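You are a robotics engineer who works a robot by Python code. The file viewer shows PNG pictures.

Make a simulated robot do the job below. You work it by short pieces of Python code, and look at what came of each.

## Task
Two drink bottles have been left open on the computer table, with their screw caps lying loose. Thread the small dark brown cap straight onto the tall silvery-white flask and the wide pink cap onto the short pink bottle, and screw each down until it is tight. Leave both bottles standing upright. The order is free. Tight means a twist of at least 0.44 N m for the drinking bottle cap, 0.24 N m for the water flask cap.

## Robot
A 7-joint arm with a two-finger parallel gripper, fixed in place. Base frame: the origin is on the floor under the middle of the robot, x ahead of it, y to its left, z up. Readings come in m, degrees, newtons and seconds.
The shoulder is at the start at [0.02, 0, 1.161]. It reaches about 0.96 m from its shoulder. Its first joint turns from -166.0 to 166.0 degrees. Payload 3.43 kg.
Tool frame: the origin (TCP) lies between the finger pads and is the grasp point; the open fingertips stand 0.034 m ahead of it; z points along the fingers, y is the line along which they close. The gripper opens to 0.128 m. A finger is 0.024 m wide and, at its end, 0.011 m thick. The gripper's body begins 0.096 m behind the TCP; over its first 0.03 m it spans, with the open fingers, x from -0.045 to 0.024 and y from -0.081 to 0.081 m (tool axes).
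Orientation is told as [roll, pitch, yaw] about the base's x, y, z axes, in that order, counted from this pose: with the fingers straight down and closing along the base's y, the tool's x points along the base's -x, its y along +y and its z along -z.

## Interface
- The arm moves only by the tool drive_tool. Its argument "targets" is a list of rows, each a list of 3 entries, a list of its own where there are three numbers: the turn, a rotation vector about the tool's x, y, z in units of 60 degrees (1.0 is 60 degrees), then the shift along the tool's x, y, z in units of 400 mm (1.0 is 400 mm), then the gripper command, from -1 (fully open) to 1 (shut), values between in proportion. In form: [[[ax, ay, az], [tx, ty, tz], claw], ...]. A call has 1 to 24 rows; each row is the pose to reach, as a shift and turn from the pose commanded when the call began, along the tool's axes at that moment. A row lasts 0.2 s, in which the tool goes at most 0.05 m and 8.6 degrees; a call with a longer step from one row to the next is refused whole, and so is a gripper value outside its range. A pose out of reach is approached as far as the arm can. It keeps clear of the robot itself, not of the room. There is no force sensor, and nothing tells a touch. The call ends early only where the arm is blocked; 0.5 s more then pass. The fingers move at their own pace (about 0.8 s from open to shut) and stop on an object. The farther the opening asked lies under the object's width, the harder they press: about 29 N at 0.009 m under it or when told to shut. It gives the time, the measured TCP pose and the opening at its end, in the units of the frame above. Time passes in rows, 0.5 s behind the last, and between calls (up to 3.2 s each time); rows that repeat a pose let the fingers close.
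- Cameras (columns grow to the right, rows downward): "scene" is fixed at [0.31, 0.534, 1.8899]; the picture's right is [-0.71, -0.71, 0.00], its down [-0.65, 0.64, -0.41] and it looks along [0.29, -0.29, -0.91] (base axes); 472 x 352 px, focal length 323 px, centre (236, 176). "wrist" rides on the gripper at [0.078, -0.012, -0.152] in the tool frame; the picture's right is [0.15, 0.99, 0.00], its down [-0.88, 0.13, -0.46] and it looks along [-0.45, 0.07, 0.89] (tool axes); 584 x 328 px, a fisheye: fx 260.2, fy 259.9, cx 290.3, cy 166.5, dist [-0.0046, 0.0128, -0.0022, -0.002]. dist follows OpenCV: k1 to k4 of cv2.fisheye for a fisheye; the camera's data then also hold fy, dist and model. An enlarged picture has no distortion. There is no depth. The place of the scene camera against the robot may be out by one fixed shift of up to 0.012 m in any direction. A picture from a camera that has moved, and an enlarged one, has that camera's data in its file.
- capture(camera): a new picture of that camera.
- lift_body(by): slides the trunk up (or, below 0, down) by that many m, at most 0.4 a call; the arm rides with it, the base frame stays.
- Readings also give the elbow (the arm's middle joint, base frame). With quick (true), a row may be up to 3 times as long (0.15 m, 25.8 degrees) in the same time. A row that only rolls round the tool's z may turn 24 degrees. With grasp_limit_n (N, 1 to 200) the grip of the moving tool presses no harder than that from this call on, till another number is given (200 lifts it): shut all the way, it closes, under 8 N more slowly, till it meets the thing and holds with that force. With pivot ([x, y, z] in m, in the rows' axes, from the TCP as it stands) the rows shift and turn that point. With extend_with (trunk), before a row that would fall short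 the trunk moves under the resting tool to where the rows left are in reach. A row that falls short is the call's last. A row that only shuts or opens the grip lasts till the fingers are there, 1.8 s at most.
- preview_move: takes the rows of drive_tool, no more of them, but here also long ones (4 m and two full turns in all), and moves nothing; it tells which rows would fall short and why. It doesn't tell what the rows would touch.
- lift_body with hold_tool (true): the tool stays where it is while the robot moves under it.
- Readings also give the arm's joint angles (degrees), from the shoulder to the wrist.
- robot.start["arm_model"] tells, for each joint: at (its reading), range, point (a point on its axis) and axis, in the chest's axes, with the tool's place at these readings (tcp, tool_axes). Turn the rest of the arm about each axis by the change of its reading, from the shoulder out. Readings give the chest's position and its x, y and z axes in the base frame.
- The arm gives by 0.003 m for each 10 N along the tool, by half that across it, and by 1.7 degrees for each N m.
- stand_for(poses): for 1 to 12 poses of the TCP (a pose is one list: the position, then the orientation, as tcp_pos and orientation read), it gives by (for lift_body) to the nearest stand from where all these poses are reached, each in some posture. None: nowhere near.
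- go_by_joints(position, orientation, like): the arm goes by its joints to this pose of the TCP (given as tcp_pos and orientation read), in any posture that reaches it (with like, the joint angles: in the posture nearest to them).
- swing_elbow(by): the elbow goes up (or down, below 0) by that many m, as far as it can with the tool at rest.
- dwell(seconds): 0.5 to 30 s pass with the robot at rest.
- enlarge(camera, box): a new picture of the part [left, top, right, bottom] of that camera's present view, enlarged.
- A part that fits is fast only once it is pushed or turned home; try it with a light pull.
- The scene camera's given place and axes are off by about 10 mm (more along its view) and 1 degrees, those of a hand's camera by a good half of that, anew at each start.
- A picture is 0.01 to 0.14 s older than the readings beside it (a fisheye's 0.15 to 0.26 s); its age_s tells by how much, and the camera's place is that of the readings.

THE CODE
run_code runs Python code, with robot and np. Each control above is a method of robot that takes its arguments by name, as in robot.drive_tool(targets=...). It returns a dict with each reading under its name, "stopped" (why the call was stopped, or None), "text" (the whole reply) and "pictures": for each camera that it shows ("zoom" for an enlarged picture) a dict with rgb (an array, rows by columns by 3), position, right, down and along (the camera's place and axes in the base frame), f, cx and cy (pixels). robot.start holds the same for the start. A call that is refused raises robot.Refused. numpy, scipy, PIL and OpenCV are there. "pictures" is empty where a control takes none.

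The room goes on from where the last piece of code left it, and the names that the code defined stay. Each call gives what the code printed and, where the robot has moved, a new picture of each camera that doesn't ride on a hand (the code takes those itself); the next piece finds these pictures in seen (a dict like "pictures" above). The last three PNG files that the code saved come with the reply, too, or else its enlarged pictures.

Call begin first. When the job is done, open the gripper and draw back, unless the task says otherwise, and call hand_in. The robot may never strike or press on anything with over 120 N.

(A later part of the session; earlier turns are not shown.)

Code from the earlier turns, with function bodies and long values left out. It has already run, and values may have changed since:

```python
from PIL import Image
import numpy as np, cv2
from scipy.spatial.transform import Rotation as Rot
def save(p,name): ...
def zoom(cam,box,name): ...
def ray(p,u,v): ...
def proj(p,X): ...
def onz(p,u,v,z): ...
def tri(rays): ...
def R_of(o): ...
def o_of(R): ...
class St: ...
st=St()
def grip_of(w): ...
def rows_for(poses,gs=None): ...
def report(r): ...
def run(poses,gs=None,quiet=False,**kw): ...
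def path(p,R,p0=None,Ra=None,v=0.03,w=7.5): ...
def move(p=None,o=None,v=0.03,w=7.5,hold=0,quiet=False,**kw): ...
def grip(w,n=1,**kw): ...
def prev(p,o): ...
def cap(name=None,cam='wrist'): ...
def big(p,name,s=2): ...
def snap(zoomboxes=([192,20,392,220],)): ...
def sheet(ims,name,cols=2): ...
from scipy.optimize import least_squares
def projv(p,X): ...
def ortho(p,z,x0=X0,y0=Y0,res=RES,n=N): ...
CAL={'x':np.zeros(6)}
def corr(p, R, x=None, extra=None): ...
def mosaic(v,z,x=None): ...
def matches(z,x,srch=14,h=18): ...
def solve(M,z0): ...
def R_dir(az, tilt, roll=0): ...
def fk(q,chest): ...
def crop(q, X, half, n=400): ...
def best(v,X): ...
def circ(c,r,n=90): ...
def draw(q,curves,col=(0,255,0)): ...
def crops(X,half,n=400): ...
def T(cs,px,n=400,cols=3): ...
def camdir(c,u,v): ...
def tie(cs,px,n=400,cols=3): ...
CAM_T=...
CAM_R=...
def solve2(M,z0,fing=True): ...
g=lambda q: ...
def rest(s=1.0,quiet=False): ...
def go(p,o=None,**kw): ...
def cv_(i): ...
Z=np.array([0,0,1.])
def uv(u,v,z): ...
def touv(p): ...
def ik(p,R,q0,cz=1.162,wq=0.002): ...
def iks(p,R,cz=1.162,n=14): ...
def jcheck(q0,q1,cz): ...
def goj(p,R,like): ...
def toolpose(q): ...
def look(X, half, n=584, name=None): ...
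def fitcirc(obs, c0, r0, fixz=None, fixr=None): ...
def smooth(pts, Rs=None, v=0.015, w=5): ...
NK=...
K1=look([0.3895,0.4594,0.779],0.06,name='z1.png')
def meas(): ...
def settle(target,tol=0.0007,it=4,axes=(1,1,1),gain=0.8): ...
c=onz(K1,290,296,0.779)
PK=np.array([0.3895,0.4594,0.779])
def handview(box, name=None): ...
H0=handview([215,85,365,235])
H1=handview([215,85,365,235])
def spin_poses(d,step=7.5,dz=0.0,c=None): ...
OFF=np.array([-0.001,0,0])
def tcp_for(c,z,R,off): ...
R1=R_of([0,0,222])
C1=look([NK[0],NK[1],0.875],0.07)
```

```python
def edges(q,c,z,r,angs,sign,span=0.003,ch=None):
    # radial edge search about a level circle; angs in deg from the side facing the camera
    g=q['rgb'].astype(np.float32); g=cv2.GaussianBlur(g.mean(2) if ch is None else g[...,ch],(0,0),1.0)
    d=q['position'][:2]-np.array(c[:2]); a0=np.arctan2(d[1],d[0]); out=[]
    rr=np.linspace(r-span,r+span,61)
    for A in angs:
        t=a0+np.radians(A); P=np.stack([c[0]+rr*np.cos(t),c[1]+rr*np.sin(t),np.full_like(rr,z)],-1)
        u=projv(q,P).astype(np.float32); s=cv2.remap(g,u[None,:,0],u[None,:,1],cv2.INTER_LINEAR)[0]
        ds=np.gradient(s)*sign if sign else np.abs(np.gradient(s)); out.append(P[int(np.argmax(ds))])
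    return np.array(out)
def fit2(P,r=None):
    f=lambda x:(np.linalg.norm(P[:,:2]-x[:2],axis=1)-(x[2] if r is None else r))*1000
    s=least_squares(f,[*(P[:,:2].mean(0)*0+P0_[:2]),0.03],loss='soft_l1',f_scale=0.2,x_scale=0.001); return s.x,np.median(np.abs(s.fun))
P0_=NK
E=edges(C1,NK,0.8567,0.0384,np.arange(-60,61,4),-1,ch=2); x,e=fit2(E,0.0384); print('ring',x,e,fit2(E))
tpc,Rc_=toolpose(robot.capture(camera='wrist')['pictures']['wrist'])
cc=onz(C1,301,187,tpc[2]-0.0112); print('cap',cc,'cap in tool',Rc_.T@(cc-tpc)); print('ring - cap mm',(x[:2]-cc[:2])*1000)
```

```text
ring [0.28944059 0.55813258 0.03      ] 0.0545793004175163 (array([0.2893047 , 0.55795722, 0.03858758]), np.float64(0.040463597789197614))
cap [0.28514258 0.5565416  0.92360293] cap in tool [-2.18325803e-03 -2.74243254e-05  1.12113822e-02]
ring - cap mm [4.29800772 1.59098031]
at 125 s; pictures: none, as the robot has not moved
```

```python
def rel(name=None,ringz=0.8567):
    # bottle ring centre relative to the hand's axis, in base x,y
    q=look([NK[0],NK[1],0.875],0.07); tpc,Rc_=toolpose(robot.capture(camera='wrist')['pictures']['wrist'])
    E=edges(q,NK,ringz,0.0384,np.arange(-56,57,4),-1,ch=2); x,e=fit2(E,0.0384)
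    ax=tpc+Rc_[:,2]*0.04; capc=tpc+Rc_@np.array([-0.0018,0,0.04])
    print('ring',x[:2].round(4),'e',round(e,2),'ring-axis',((x[:2]-ax[:2])*1000).round(1),'ring-cap',((x[:2]-capc[:2])*1000).round(1),'ring-tcp',((x[:2]-st.last['tcp_pos'][:2])*1000).round(1),'tcpc',tpc.round(4))
    return q,x[:2]-capc[:2]
go(st.p+np.array([0.003,0.001,0.002]))
ims=[]; q,d=rel(); ims.append(q['rgb'])
for k in range(3):
    r=run(spin_poses(-90)); rest(); q,d=rel(); ims.append(q['rgb'])
sheet(ims,'s1.png')
```

```text
t 127.0 pos [0.2904, 0.5599, 0.9357] ori [0.0, -0.2, -138.4] open 0.0773 | err mm [-0.3 -0.3  0.1] deg [-0.13  0.15 -0.4 ] | q [-51.6, 55.2, 22.6, 70.0, -21.6, 59.1, -145.1] stopped None
ring [0.2914 0.5581] e 0.05 ring-axis [ 0.6 -0.4] ring-cap [1.9 0.8] ring-tcp [ 1.  -1.8] tcpc [0.2908 0.5587 0.9377]
t 129.9 pos [0.2909, 0.56, 0.9357] ori [-0.1, -0.1, 132.1] open 0.0773 | err mm [ 0.2 -0.2  0.1] deg [ 0.14 -0.01  0.1 ] | q [-62.1, 53.0, 3.5, 70.2, -3.3, 56.9, -66.0] stopped None
t 130.9 pos [0.2911, 0.56, 0.9356] ori [0.0, -0.1, 132.1] open 0.0773 | err mm [ 0.4 -0.2 -0. ] deg [0.07 0.07 0.1 ] | q [-62.1, 53.0, 3.5, 70.1, -3.3, 57.0, -66.1] stopped None
ring [0.29   0.5572] e 0.06 ring-axis [ 0.  -2.5] ring-cap [ 1.2 -3.8] ring-tcp [-1.1 -2.8] tcpc [0.29   0.5596 0.9353]
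t 134.0 pos [0.2903, 0.5599, 0.936] ori [0.0, -0.2, 42.1] open 0.0773 | err mm [-0.4 -0.3  0.4] deg [ 0.13 -0.15  0.1 ] | q [-73.3, 53.9, -15.9, 70.5, 15.2, 57.4, 13.3] stopped None
t 135.0 pos [0.2903, 0.56, 0.936] ori [0.0, -0.2, 42.1] open 0.0773 | err mm [-0.4 -0.2  0.4] deg [ 0.13 -0.15  0.1 ] | q [-73.3, 53.9, -16.0, 70.5, 15.2, 57.4, 13.3] stopped None
ring [0.289  0.5572] e 0.11 ring-axis [-0.7 -2.6] ring-cap [-2.  -3.8] ring-tcp [-1.3 -2.8] tcpc [0.2896 0.5596 0.9358]
t 138.0 pos [0.2905, 0.5603, 0.9364] ori [-0.1, -0.1, -47.8] open 0.0773 | err mm [-0.2  0.1  0.8] deg [-0.14  0.01  0.2 ] | q [-83.5, 58.4, -35.6, 70.0, 34.1, 62.0, 93.0] stopped None
t 139.0 pos [0.2906, 0.5602, 0.9364] ori [-0.1, -0.1, -47.9] open 0.0773 | err mm [-0.1  0.   0.8] deg [-0.14  0.01  0.1 ] | q [-83.5, 58.4, -35.6, 70.0, 34.1, 62.0, 93.1] stopped None
ring [0.2893 0.5574] e 0.07 ring-axis [-1.  -1.2] ring-cap [-2.2  0.1] ring-tcp [-1.3 -2.8] tcpc [0.2903 0.5587 0.9358]
at 139 s; pictures: scene, s1.png
```

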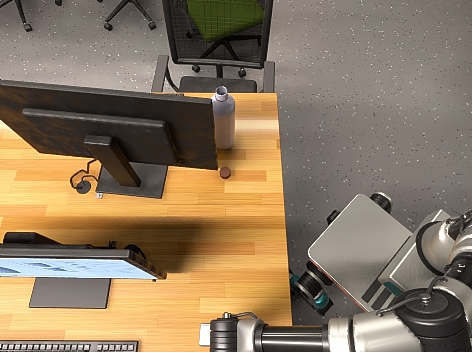

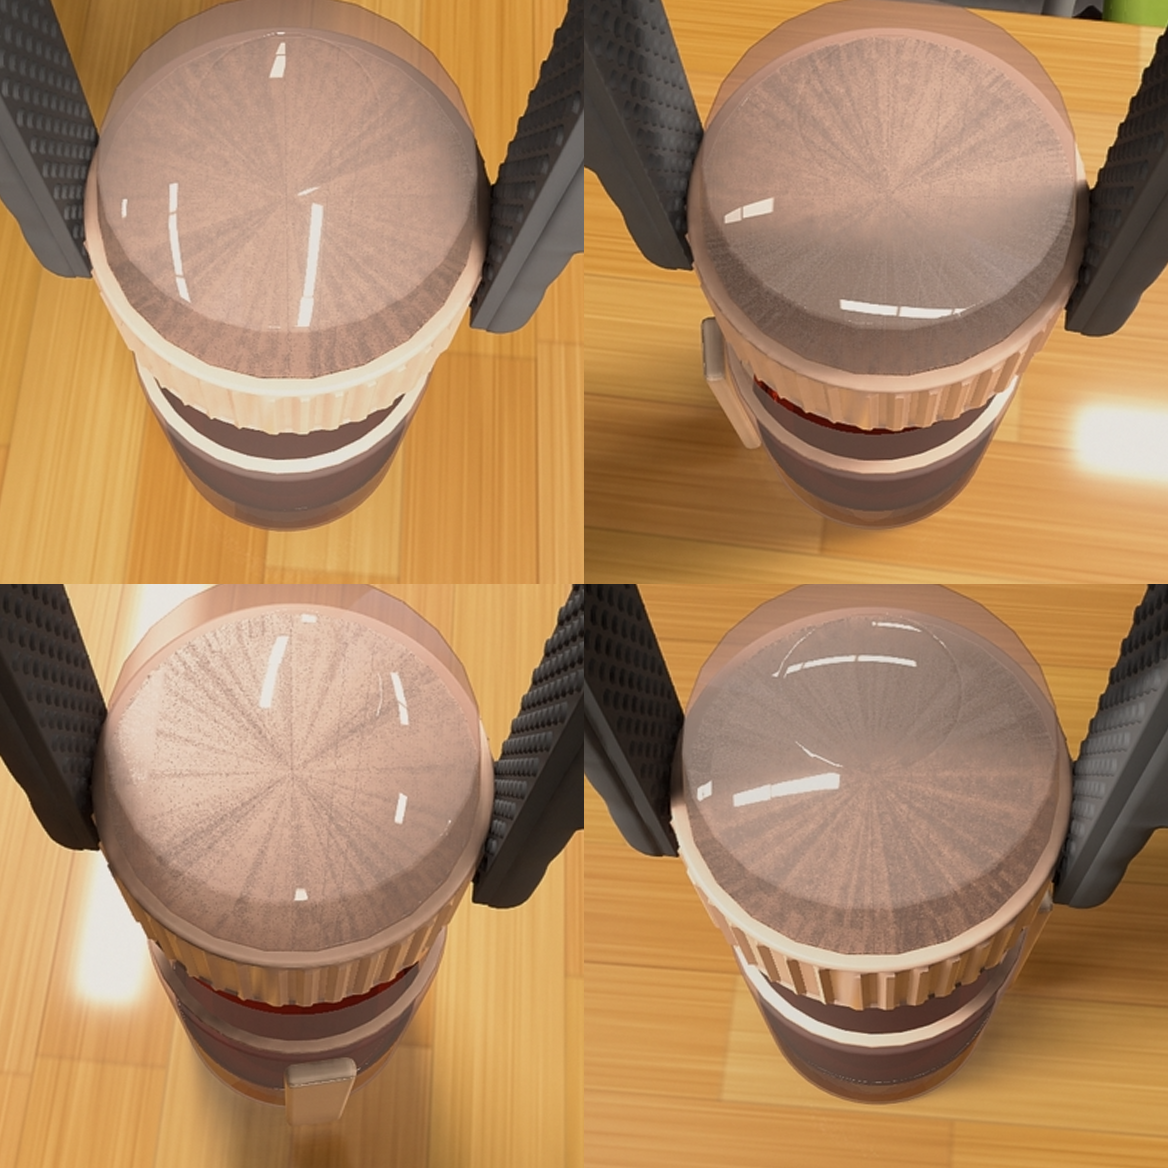

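```python
run(spin_poses(270)); rest()
H2=handview([215,85,365,235])
Hc=handview([275,145,305,175])
Image.fromarray(draw(Hc,[circ([0,0,0.011],r_,100) for r_ in (0.0002,0.002,0.004)])).save('z1.png')
sheet([draw(h,[circ([-0.0013,0,0.0112],0.0385,200),circ([-0.0013,0,0.0400],0.0385,200)]) for h in (H1,H2)],'s1.png')
q,d=rel()
```

```text
t 147.3 pos [0.2917, 0.5614, 0.9375] ori [0.2, 0.0, -138.0] open 0.0773 | err mm [1.  1.2 1.9] deg [-0.15 -0.13  0.  ] | q [-51.9, 55.1, 22.2, 69.7, -21.4, 59.1, -145.6] stopped None
t 148.3 pos [0.2915, 0.5615, 0.9376] ori [0.1, 0.0, -138.0] open 0.0773 | err mm [0.8 1.3 2. ] deg [-0.07 -0.07  0.  ] | q [-51.9, 55.1, 22.2, 69.7, -21.3, 59.2, -145.6] stopped None
ring [0.29   0.5572] e 0.04 ring-axis [-0.2 -1.3] ring-cap [ 1.1 -0. ] ring-tcp [-1.5 -4.3] tcpc [0.2901 0.5585 0.9367]
at 148 s; pictures: scene, z1.png, s1.png
```

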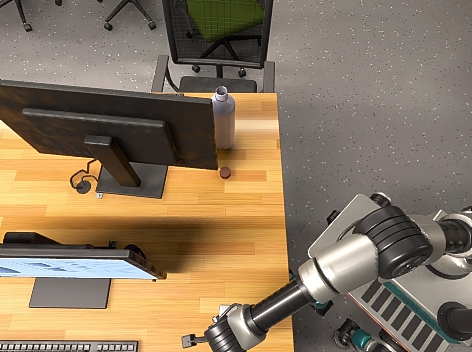

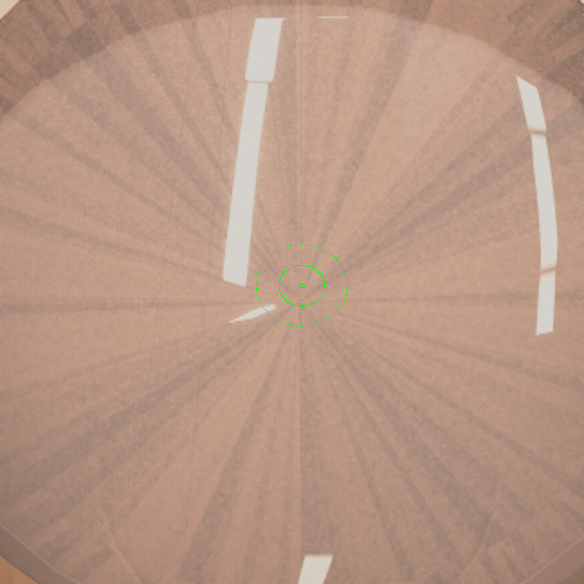

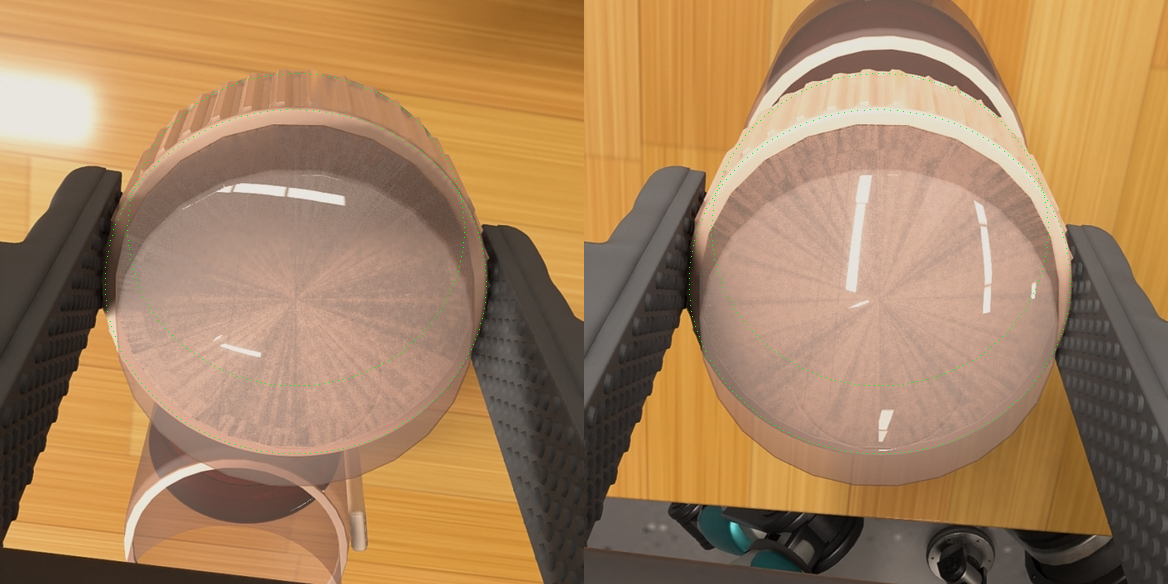

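```python
def stepdown(n,dz=0.003,lim=0.004):
    for k in range(n):
        r=move(st.p-Z*dz,quiet=True,hold=1)
        e=np.array(r['tcp_pos'])-st.p
        print('cmd z %.4f  pos'%st.p[2],r['tcp_pos'],'err',(e*1000).round(1),r['orientation'],r['opening'],r['stopped'])
        if e[2]>lim or r['stopped']: break
stepdown(2); rest(0.5); q,d=rel()
```

```text
cmd z 0.9326  pos [0.2917, 0.5618, 0.9327] err [1.  1.6 0.1] [0.1, 0.0, -138.0] 0.0773 None
cmd z 0.9296  pos [0.2923, 0.5608, 0.9304] err [1.6 0.6 0.8] [0.2, -0.1, -138.0] 0.0773 None
t 150.0 pos [0.2923, 0.5608, 0.9303] ori [0.1, 0.0, -138.0] open 0.0773 | err mm [1.6 0.6 0.7] deg [-0.07 -0.07  0.  ] | q [-51.9, 55.7, 22.1, 69.9, -21.6, 58.5, -145.4] stopped None
ring [0.2903 0.5583] e 0.07 ring-axis [-0.3 -1.3] ring-cap [ 1.  -0.1] ring-tcp [-2.  -2.5] tcpc [0.2905 0.5597 0.9305]
at 150 s; pictures: scene, 265_zoom.png
```

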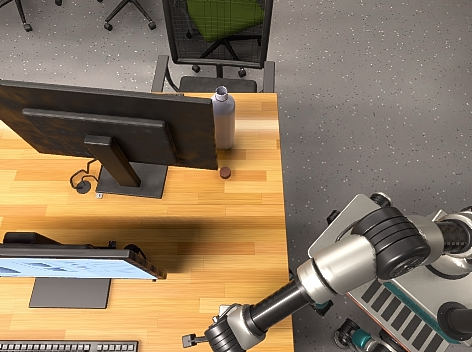

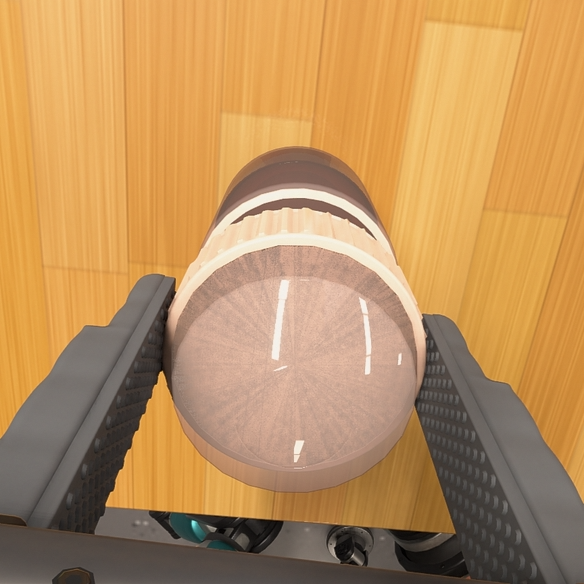

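```python
stepdown(11,0.003,0.004); rest(0.5); q,d=rel(); save(q,'z1.png')
H3=handview([215,85,365,235]); sheet([draw(h,[circ([-0.0013,0,0.0112],0.0385,200),circ([-0.0013,0,0.0400],0.0385,200)]) for h in (H2,H3)],'s1.png')
```

```text
cmd z 0.9266  pos [0.291, 0.5597, 0.9271] err [ 0.3 -0.5  0.5] [0.1, 0.0, -138.0] 0.0773 None
cmd z 0.9236  pos [0.2917, 0.5607, 0.9253] err [1.  0.5 1.7] [0.2, 0.0, -138.0] 0.0773 None
cmd z 0.9206  pos [0.2917, 0.5608, 0.9251] err [1.  0.6 4.5] [0.3, -0.2, -138.0] 0.0773 None
t 152.2 pos [0.2917, 0.5609, 0.925] ori [0.4, -0.2, -138.0] open 0.0773 | err mm [1.  0.7 4.4] deg [-0.43 -0.12  0.  ] | q [-52.3, 56.4, 21.9, 69.4, -21.9, 58.5, -145.2] stopped None
ring [0.291  0.5578] e 0.06 ring-axis [-0.2 -0.9] ring-cap [1.2 0.3] ring-tcp [-0.7 -3.1] tcpc [0.291 0.559 0.923]
at 152 s; pictures: scene, z1.png, s1.png
```

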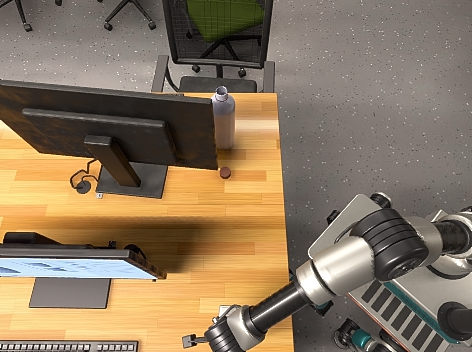

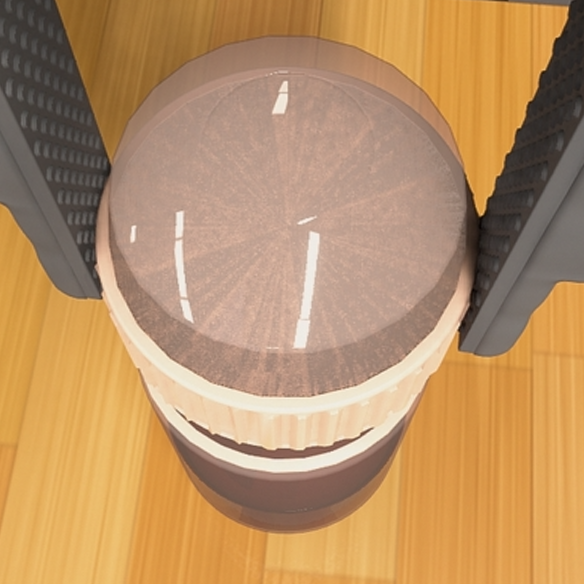

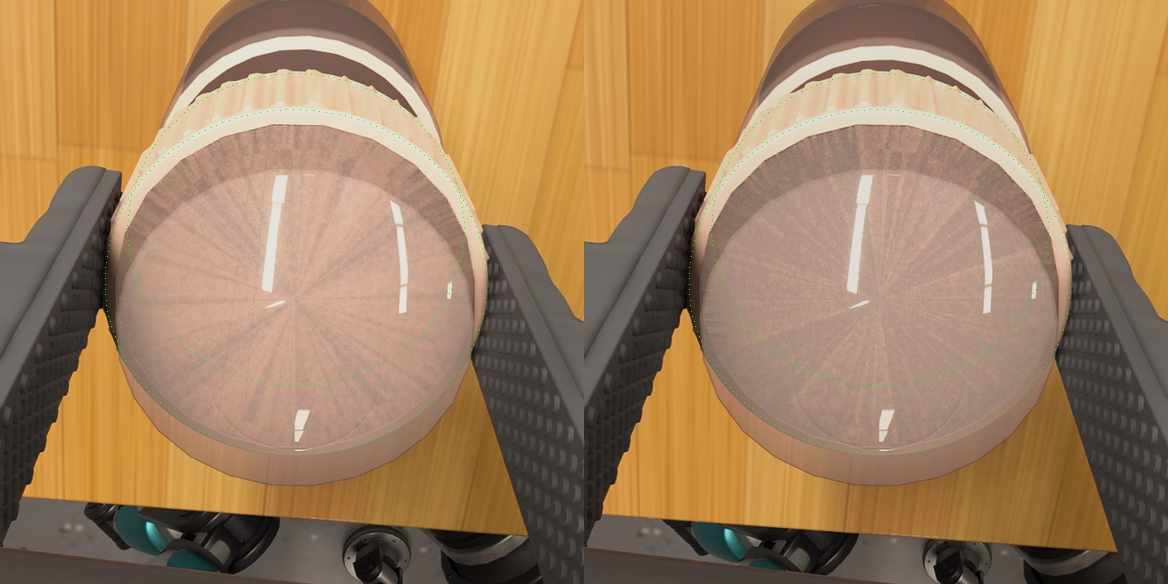

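```python
def probe(dxy,zlo=0.9215,zhi=0.929):
    move([st.p[0],st.p[1],zhi],quiet=True)
    move([st.p[0]+dxy[0],st.p[1]+dxy[1],zhi],quiet=True,hold=1)
    move([st.p[0],st.p[1],zlo],v=0.002,quiet=True); rest(0.5); return rel()
q,d=probe([0.0003,-0.0012]); save(q,'z1.png')
```

```text
t 155.1 pos [0.2907, 0.5588, 0.9225] ori [0.1, 0.0, -138.0] open 0.0773 | err mm [-0.3 -0.2  1. ] deg [-0.07 -0.07  0.  ] | q [-51.8, 56.2, 22.1, 70.5, -21.9, 57.4, -145.2] stopped None
ring [0.2894 0.5587] e 0.03 ring-axis [0.2 0.3] ring-cap [1.5 1.5] ring-tcp [-1.3 -0.1] tcpc [0.2892 0.5585 0.9218]
at 155 s; pictures: scene, z1.png
```

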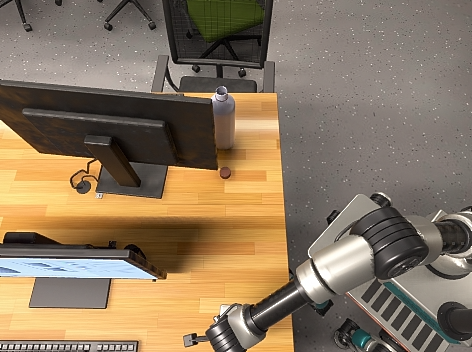

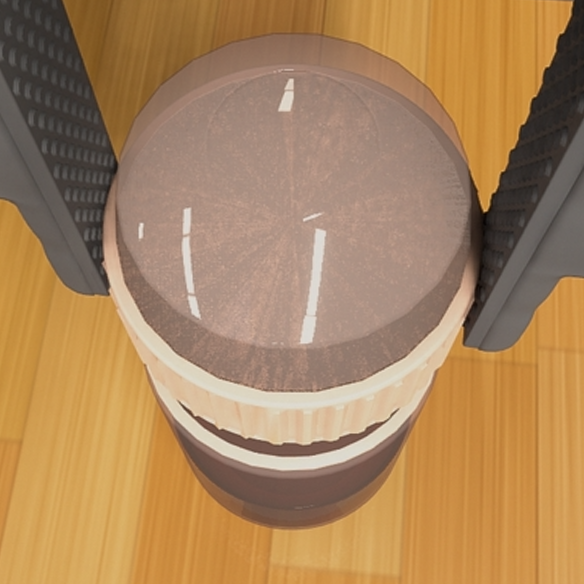

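```python
stepdown(10,0.003,0.0035); rest(0.5)
q=look([NK[0],NK[1],0.86],0.08,name='z1.png')
```

```text
cmd z 0.9185  pos [0.291, 0.5582, 0.9181] err [-0.  -0.8 -0.4] [0.1, 0.0, -138.0] 0.0773 None
cmd z 0.9155  pos [0.29, 0.5592, 0.916] err [-1.   0.2  0.5] [0.1, -0.1, -138.0] 0.0773 None
cmd z 0.9125  pos [0.2902, 0.558, 0.913] err [-0.8 -1.   0.5] [0.1, -0.1, -138.0] 0.0773 None
cmd z 0.9095  pos [0.2916, 0.5592, 0.9078] err [ 0.6  0.2 -1.7] [0.1, -0.1, -138.0] 0.0773 None
cmd z 0.9065  pos [0.2923, 0.5593, 0.9073] err [1.3 0.3 0.8] [0.1, 0.0, -138.0] 0.0773 None
cmd z 0.9035  pos [0.2921, 0.5576, 0.9036] err [ 1.1 -1.4  0.1] [0.1, 0.0, -138.0] 0.0773 None
cmd z 0.9005  pos [0.2917, 0.5589, 0.9011] err [ 0.7 -0.1  0.6] [0.1, 0.0, -138.0] 0.0773 None
cmd z 0.8975  pos [0.2919, 0.5592, 0.9011] err [0.9 0.2 3.6] [0.1, -0.1, -138.0] 0.0773 None
t 160.0 pos [0.2918, 0.5592, 0.9011] ori [0.1, -0.1, -138.0] open 0.0773 | err mm [0.8 0.2 3.6] deg [-0.14  0.01  0.  ] | q [-52.0, 58.3, 21.8, 70.1, -22.5, 55.9, -145.0] stopped None
at 160 s; pictures: scene, z1.png
```

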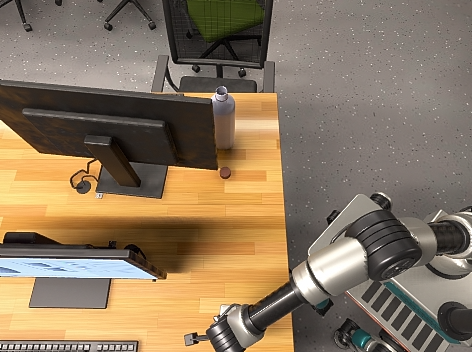

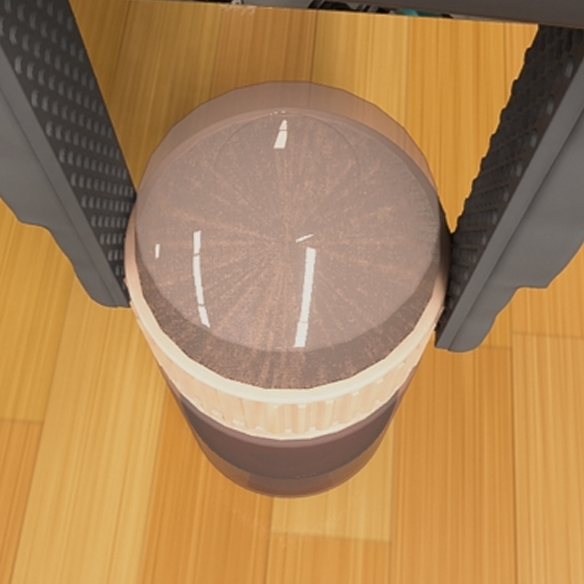

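```python
def turn(d,step=6,dz=0.0,off=np.array([-0.0015,0,0]),wait=0.0):
    c=st.p+st.R@off
    ps=spin_poses(d,step,dz,c); r=run(ps+[ps[-1]],quiet=True)
    if wait: r=rest(wait,quiet=True)
    e=np.array(r['tcp_pos'])-st.p; dr=Rot.from_matrix(R_of(r['orientation'])@st.R.T).as_rotvec(degrees=True)
    print('yaw cmd %.1f'%o_of(st.R)[2],'z',r['tcp_pos'][2],'err mm',(e*1000).round(1),'lag deg',dr.round(2),'q7',r['joint angles'][6],'open',r['opening'],r['stopped'])
    return e,dr
move(st.p-Z*0.0015,quiet=True)
for k in range(4):
    e,dr=turn(-30,dz=-0.0002)
    if dr[2]>0.7: break
rest(0.5)
q=look([NK[0],NK[1],0.86],0.08,name='z1.png')
```

```text
yaw cmd -168.0 z 0.9009 err mm [0.7 0.9 5.1] lag deg [ 0.06 -0.29  0.4 ] q7 -119.4 open 0.0773 None
yaw cmd 162.0 z 0.9009 err mm [1.5 0.5 5.3] lag deg [-0.09 -0.29  0.4 ] q7 -93.0 open 0.0773 None
yaw cmd 132.0 z 0.9012 err mm [-0.2  0.7  5.8] lag deg [-0.15 -0.13  0.3 ] q7 -66.6 open 0.0773 None
yaw cmd 102.0 z 0.9009 err mm [0.9 0.6 5.7] lag deg [-0.22  0.06  0.4 ] q7 -41.5 open 0.0773 None
t 166.9 pos [0.2911, 0.5571, 0.9009] ori [0.1, 0.2, 102.3] open 0.0773 | err mm [0.9 0.6 5.7] deg [-0.22  0.06  0.3 ] | q [-66.9, 56.3, -5.0, 70.6, 5.1, 53.5, -41.4] stopped None
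at 167 s; pictures: scene, z1.png
```

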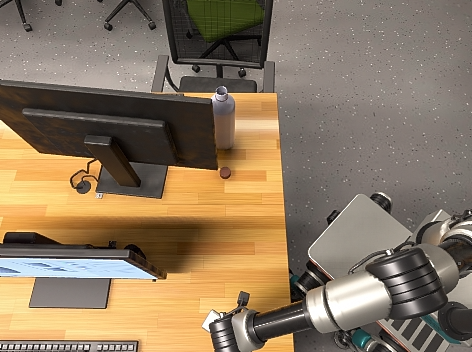

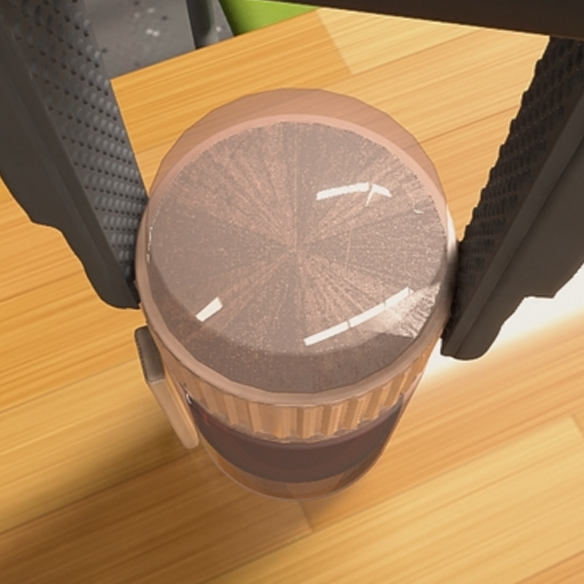

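```python
BC=np.array([0.2898,0.5580])
def az(q,u,v,z=0.852,c=None):
    c=BC if c is None else c
    P=onz(q,u,v,z); return round(np.degrees(np.arctan2(P[1]-c[1],P[0]-c[0]))%360,1),round(np.hypot(*(P[:2]-c)),4)
print(az(q,147,352))
def topview(q,c,z,half=0.07,n=584):
    res=2*half/n
    im=ortho(q['raw'],z,c[0]-half,c[1]-half,res,n)[::-1].copy()   # x right, y up
    for A in range(0,360,10):
        t=np.radians(A); f=lambda r_:(int(n/2+r_/res*np.cos(t)),int(n/2-r_/res*np.sin(t)))
        cv2.line(im,f(0.052),f(0.055 if A%30 else 0.058),(0,120,0),1)
        if A%30==0: cv2.putText(im,str(A),(f(0.063)[0]-14,f(0.063)[1]+4),0,0.45,(0,0,255),1)
    return im
ims=[topview(q,BC,0.852)]
for k in range(3):
    e,dr=turn(-20,wait=0.6); q=look([NK[0],NK[1],0.86],0.08); ims.append(topview(q,BC,0.852))
sheet(ims,'s1.png')
```

```text
(np.float64(220.3), np.float64(0.0432))
yaw cmd 82.0 z 0.9007 err mm [0.6 0.6 5.5] lag deg [-0.21 -0.07  0.2 ] q7 -23.5 open 0.0773 None
yaw cmd 62.0 z 0.8988 err mm [ 1.8 -0.3  3.6] lag deg [-0.18  0.09  0.2 ] q7 -5.9 open 0.0773 None
yaw cmd 42.0 z 0.8987 err mm [-0.3 -0.3  3.5] lag deg [0.01 0.14 0.3 ] q7 10.7 open 0.0773 None
at 173 s; pictures: scene, s1.png
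```

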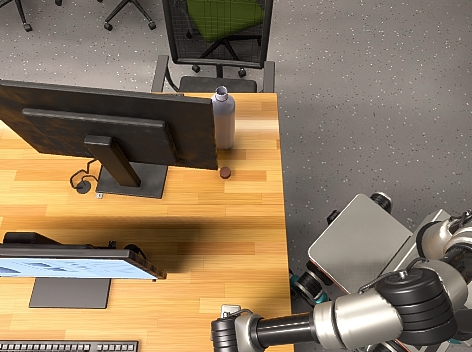

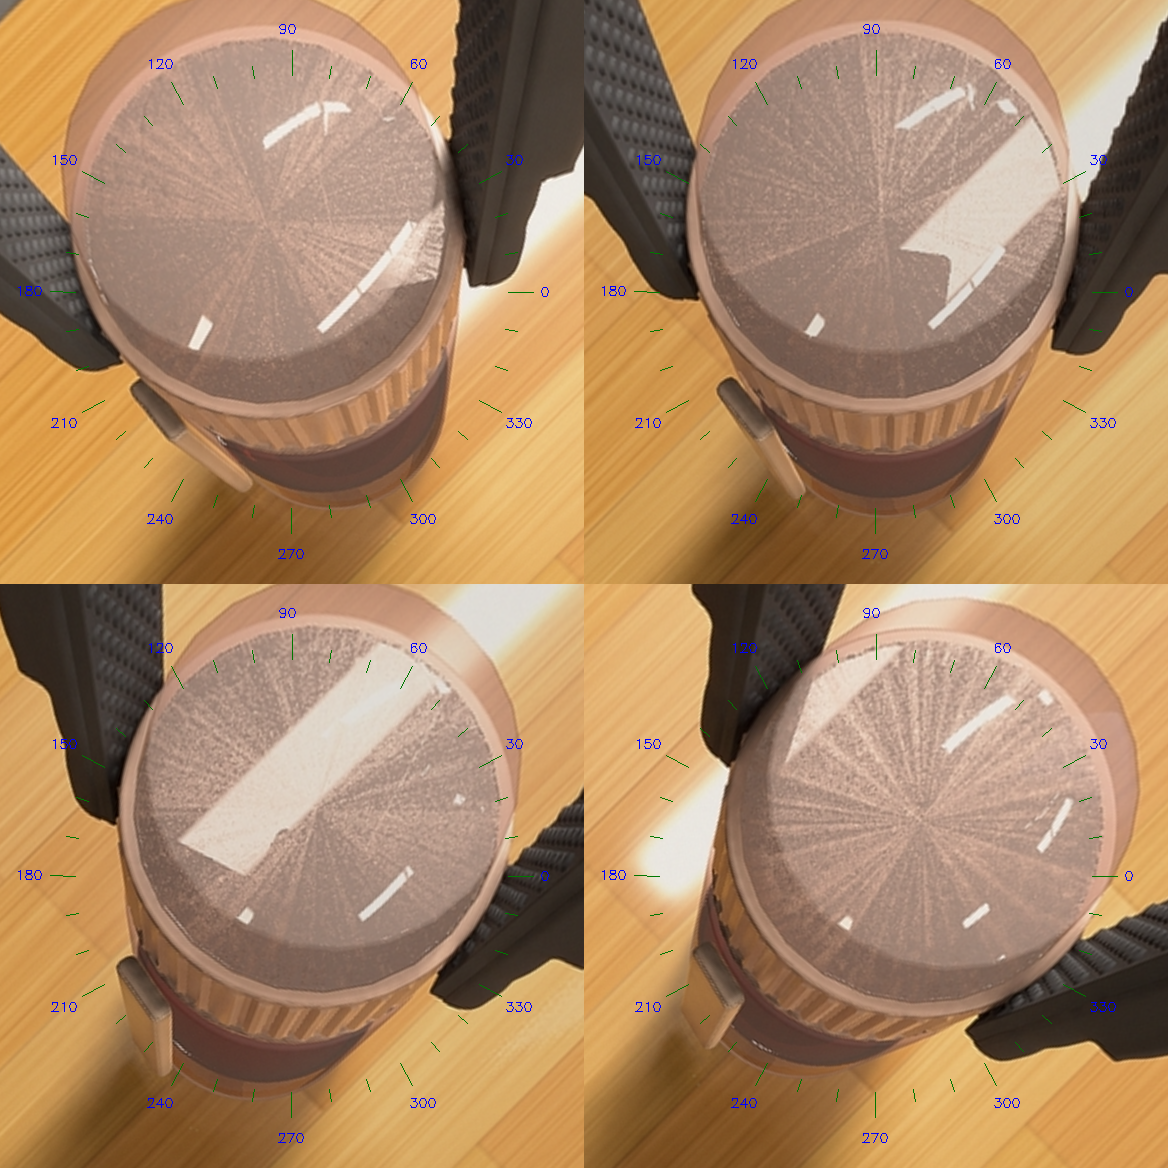

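```python
move(st.p-Z*0.003,quiet=True)
ims=[]
for k in range(6):
    e,dr=turn(-20,wait=0.6,dz=-0.0002); q=look([NK[0],NK[1],0.86],0.08); ims.append(topview(q,BC,0.852,n=400))
    if dr[2]>0.8: break
sheet(ims,'s1.png',3)
```

```text
yaw cmd 22.0 z 0.8984 err mm [-0.1 -0.3  6.4] lag deg [0.09 0.04 0.4 ] q7 28.5 open 0.0773 None
yaw cmd 2.0 z 0.9001 err mm [0.4 0.5 8.3] lag deg [0.1 0.1 0.3] q7 46.5 open 0.0773 None
yaw cmd -18.0 z 0.8999 err mm [0.4 0.5 8.3] lag deg [0.16 0.16 0.3 ] q7 64.6 open 0.0773 None
yaw cmd -38.0 z 0.8989 err mm [-0.2 -0.4  7.5] lag deg [ 0.22 -0.04  0.2 ] q7 82.0 open 0.0773 None
yaw cmd -58.0 z 0.8975 err mm [-0.2 -0.3  6.3] lag deg [ 0.19 -0.12  0.3 ] q7 100.3 open 0.0773 None
yaw cmd -78.0 z 0.8988 err mm [ 0.8 -0.5  7.8] lag deg [ 0.22 -0.06  0.4 ] q7 118.7 open 0.0773 None
at 185 s; pictures: scene, s1.png
```

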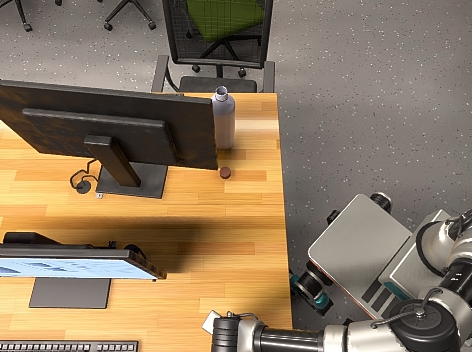

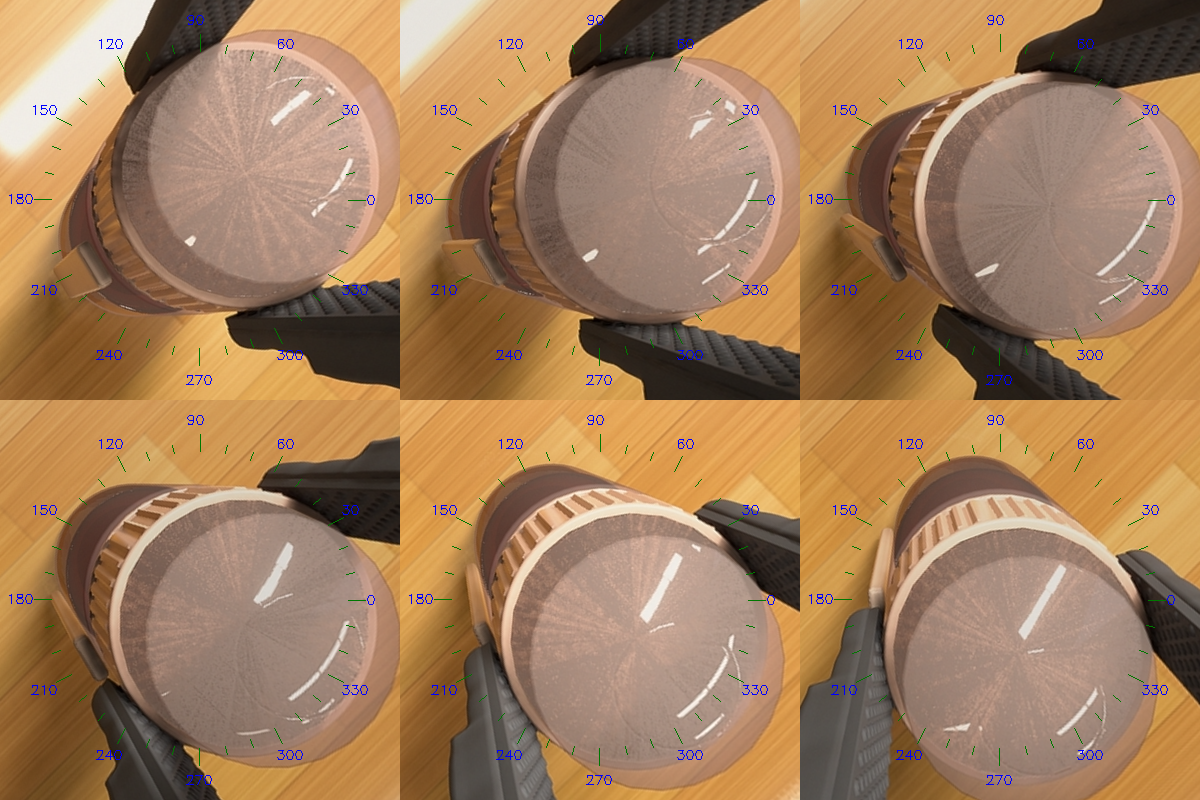

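```python
move([st.p[0],st.p[1],0.898],quiet=True); rest(0.5)
grip(0.085,n=2); grip(0.112,n=3); rest(0.5)
D=[]
D.append(look([BC[0],BC[1],0.887],0.06))
for k in range(3):
    run(spin_poses(90),quiet=True); rest(); D.append(look([BC[0],BC[1],0.887],0.06))
sheet([d['rgb'] for d in D],'s1.png')
```

```text
t 185.6 pos [0.2905, 0.557, 0.8987] ori [0.3, 0.2, -78.0] open 0.0773 | err mm [ 0.9 -2.4  0.7] deg [ 0.26 -0.25 -0.  ] | q [-86.3, 63.0, -40.7, 71.4, 42.1, 60.0, 118.9] stopped None
t 186.3 pos [0.2907, 0.557, 0.8979] ori [-0.1, 0.1, -77.9] open 0.0855 | err mm [ 1.1 -2.4 -0.1] deg [0.08 0.12 0.1 ] | q [-86.1, 63.2, -40.6, 71.0, 42.0, 60.5, 119.0] stopped None
t 187.3 pos [0.2908, 0.5569, 0.8981] ori [-0.1, 0.1, -78.0] open 0.1125 | err mm [ 1.2 -2.5  0.1] deg [0.08 0.12 0.  ] | q [-86.1, 63.2, -40.7, 71.0, 42.0, 60.6, 119.0] stopped None
t 187.8 pos [0.2907, 0.557, 0.898] ori [-0.1, 0.1, -78.0] open 0.1125 | err mm [ 1.1 -2.4  0. ] deg [0.08 0.12 0.  ] | q [-86.1, 63.2, -40.7, 71.0, 42.0, 60.6, 119.0] stopped None
t 191.8 pos [0.2903, 0.5599, 0.8982] ori [-0.1, -0.2, 12.0] open 0.1125 | err mm [0.7 0.5 0.2] deg [-0.06 -0.22 -0.  ] | q [-77.7, 58.8, -24.1, 70.6, 24.8, 55.5, 38.0] stopped None
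t 195.7 pos [0.288, 0.5587, 0.8974] ori [-0.1, 0.0, 102.0] open 0.1125 | err mm [-1.6 -0.7 -0.6] deg [ 0.02 -0.1  -0.  ] | q [-67.5, 56.3, -5.6, 71.0, 5.9, 52.9, -41.2] stopped None
t 199.7 pos [0.2887, 0.5596, 0.8982] ori [0.1, 0.1, -168.1] open 0.1125 | err mm [-0.9  0.2  0.2] deg [-0.08 -0.12 -0.1 ] | q [-56.2, 56.9, 14.3, 70.8, -14.9, 54.0, -118.9] stopped None
at 200 s; pictures: scene, s1.png
```

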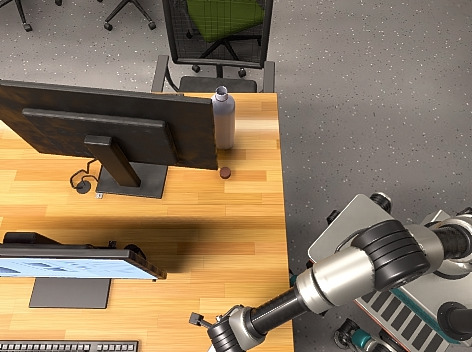

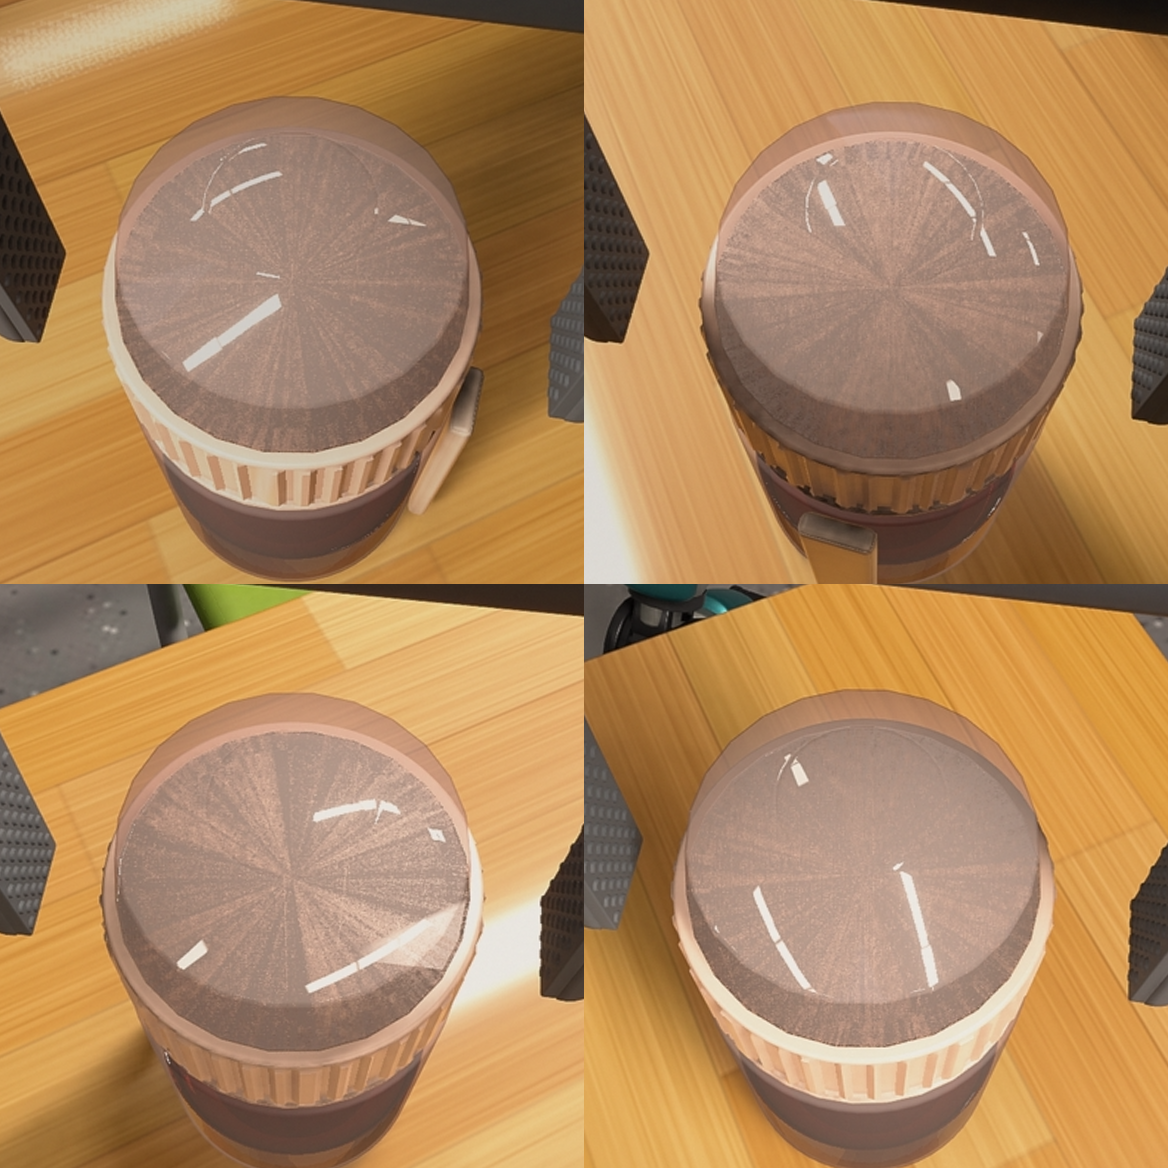

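```python
X,e=tri([ray(D[0],293,283),ray(D[1],309,286),ray(D[2],293,293),ray(D[3],279,289)]); print(X,e)
BC=X[:2].copy(); print('strap',az(D[1],255,531))
def capintool(box=(275,145,305,175),z=0.012,name='z1.png'):
    Hc=handview(box); Image.fromarray(draw(Hc,[circ([0,0,z],r_,100) for r_ in (0.0002,0.002,0.004)])).save(name); return Hc
run(spin_poses(-30),quiet=True); rest(0.5)
settle([BC[0],BC[1],0.899],it=3)
print(meas())
Hc=capintool(z=0.899-X[2])
```

```text
[0.29070077 0.55599397 0.88904951] [0.0011, 0.0013, 0.0009, 0.0005]
strap (np.float64(186.9), np.float64(0.0429))
t 201.5 pos [0.2897, 0.5582, 0.8985] ori [0.0, 0.1, 162.0] open 0.1125 | err mm [ 0.1 -1.2  0.5] deg [-0.03 -0.1  -0.  ] | q [-59.5, 56.5, 8.4, 70.8, -8.8, 53.3, -92.6] stopped None
settled: off target mm [ 0.5  1.6 -0.3] cmd-target [0.1 0.8 0.1] ori [0.0, 0.1, 162.0]
(array([0.2912, 0.5576, 0.8987]), array([0.28991714, 0.55524726, 0.89972196]))
at 205 s; pictures: scene, z1.png
```

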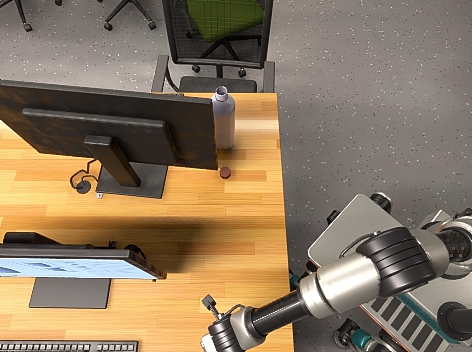

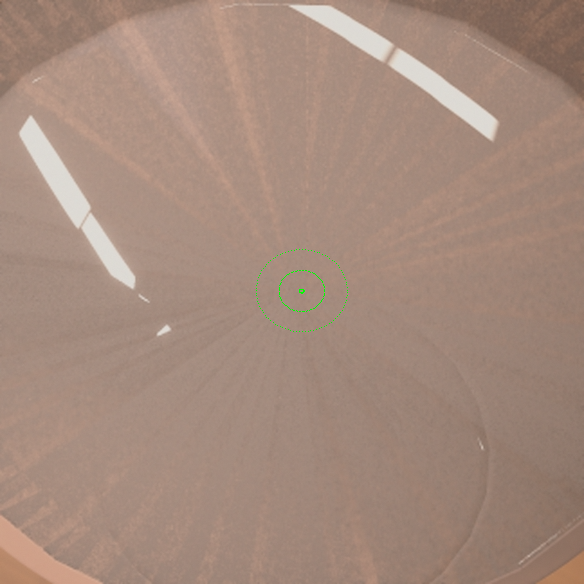

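```python
run(spin_poses(-87),quiet=True); rest(0.5)
Hc=capintool(z=0.010)
grip(0.086,n=2); grip(0.0,n=6,grasp_limit_n=12); grip(0.0,n=3,grasp_limit_n=200)
H0=handview([215,85,365,235])
z0=st.p[2]
move([st.p[0],st.p[1],z0-0.011],v=0.003); rest(0.5)
ims=[]; NO=np.zeros(3)
q=look([BC[0],BC[1],0.86],0.08); ims.append(topview(q,BC,0.852,n=400))
for k in range(5):
    e,dr=turn(-15,step=4,wait=0.6,off=NO); q=look([BC[0],BC[1],0.86],0.08); ims.append(topview(q,BC,0.852,n=400))
    if dr[2]>1.2: break
sheet(ims,'s1.png',3)
H1=handview([215,85,365,235]); sheet([H0['rgb'],H1['rgb']],'s2.png')
```

```text
t 208.0 pos [0.2914, 0.5558, 0.9002] ori [-0.1, -0.2, 75.0] open 0.1125 | err mm [ 0.6 -1.   1.1] deg [ 0.17 -0.15 -0.  ] | q [-70.0, 56.1, -10.3, 71.5, 10.6, 53.3, -17.2] stopped None
t 208.8 pos [0.2914, 0.5558, 0.9002] ori [-0.1, -0.2, 75.0] open 0.0864 | err mm [ 0.6 -1.   1.1] deg [ 0.17 -0.15 -0.  ] | q [-70.0, 56.1, -10.3, 71.5, 10.6, 53.3, -17.2] stopped None
t 210.8 pos [0.2912, 0.5561, 0.9002] ori [0.0, -0.2, 75.0] open 0.0777 | err mm [ 0.4 -0.7  1.1] deg [ 0.19 -0.05 -0.  ] | q [-69.9, 56.1, -10.3, 71.4, 10.6, 53.4, -17.2] stopped None
t 211.5 pos [0.2912, 0.5561, 0.9002] ori [0.0, -0.2, 75.0] open 0.0774 | err mm [ 0.4 -0.7  1.1] deg [ 0.19 -0.05 -0.  ] | q [-69.9, 56.1, -10.3, 71.4, 10.6, 53.4, -17.2] stopped None
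t 212.6 pos [0.2913, 0.5563, 0.9002] ori [0.0, -0.2, 75.0] open 0.0774 | err mm [ 0.5 -0.5 12.1] deg [ 0.19 -0.05 -0.  ] | q [-70.9, 56.8, -12.0, 70.8, 12.4, 53.7, -18.2] stopped None
t 213.1 pos [0.2909, 0.5573, 0.8994] ori [0.0, -0.2, 75.0] open 0.0774 | err mm [ 0.1  0.5 11.3] deg [ 0.19 -0.05 -0.  ] | q [-70.9, 56.8, -12.0, 70.7, 12.4, 53.7, -18.2] stopped None
yaw cmd 60.0 z 0.9001 err mm [ 0.8  2.1 12. ] lag deg [ 0.21 -0.24  0.5 ] q7 -5.2 open 0.0774 None
yaw cmd 45.0 z 0.9001 err mm [ 1.3  1.  12. ] lag deg [ 0.28 -0.28  0.5 ] q7 7.8 open 0.0774 None
yaw cmd 30.0 z 0.9004 err mm [ 1.5  2.9 12.3] lag deg [ 0.12 -0.4   0.5 ] q7 21.4 open 0.0774 None
yaw cmd 15.0 z 0.9004 err mm [ 1.3  2.8 12.3] lag deg [ 0.2  -0.36  0.5 ] q7 34.9 open 0.0774 None
yaw cmd 0.0 z 0.8983 err mm [ 2.4  1.9 10.2] lag deg [ 0.2 -0.6  0.3] q7 47.7 open 0.0774 None
at 223 s; pictures: scene, z1.png, s1.png, s2.png
```

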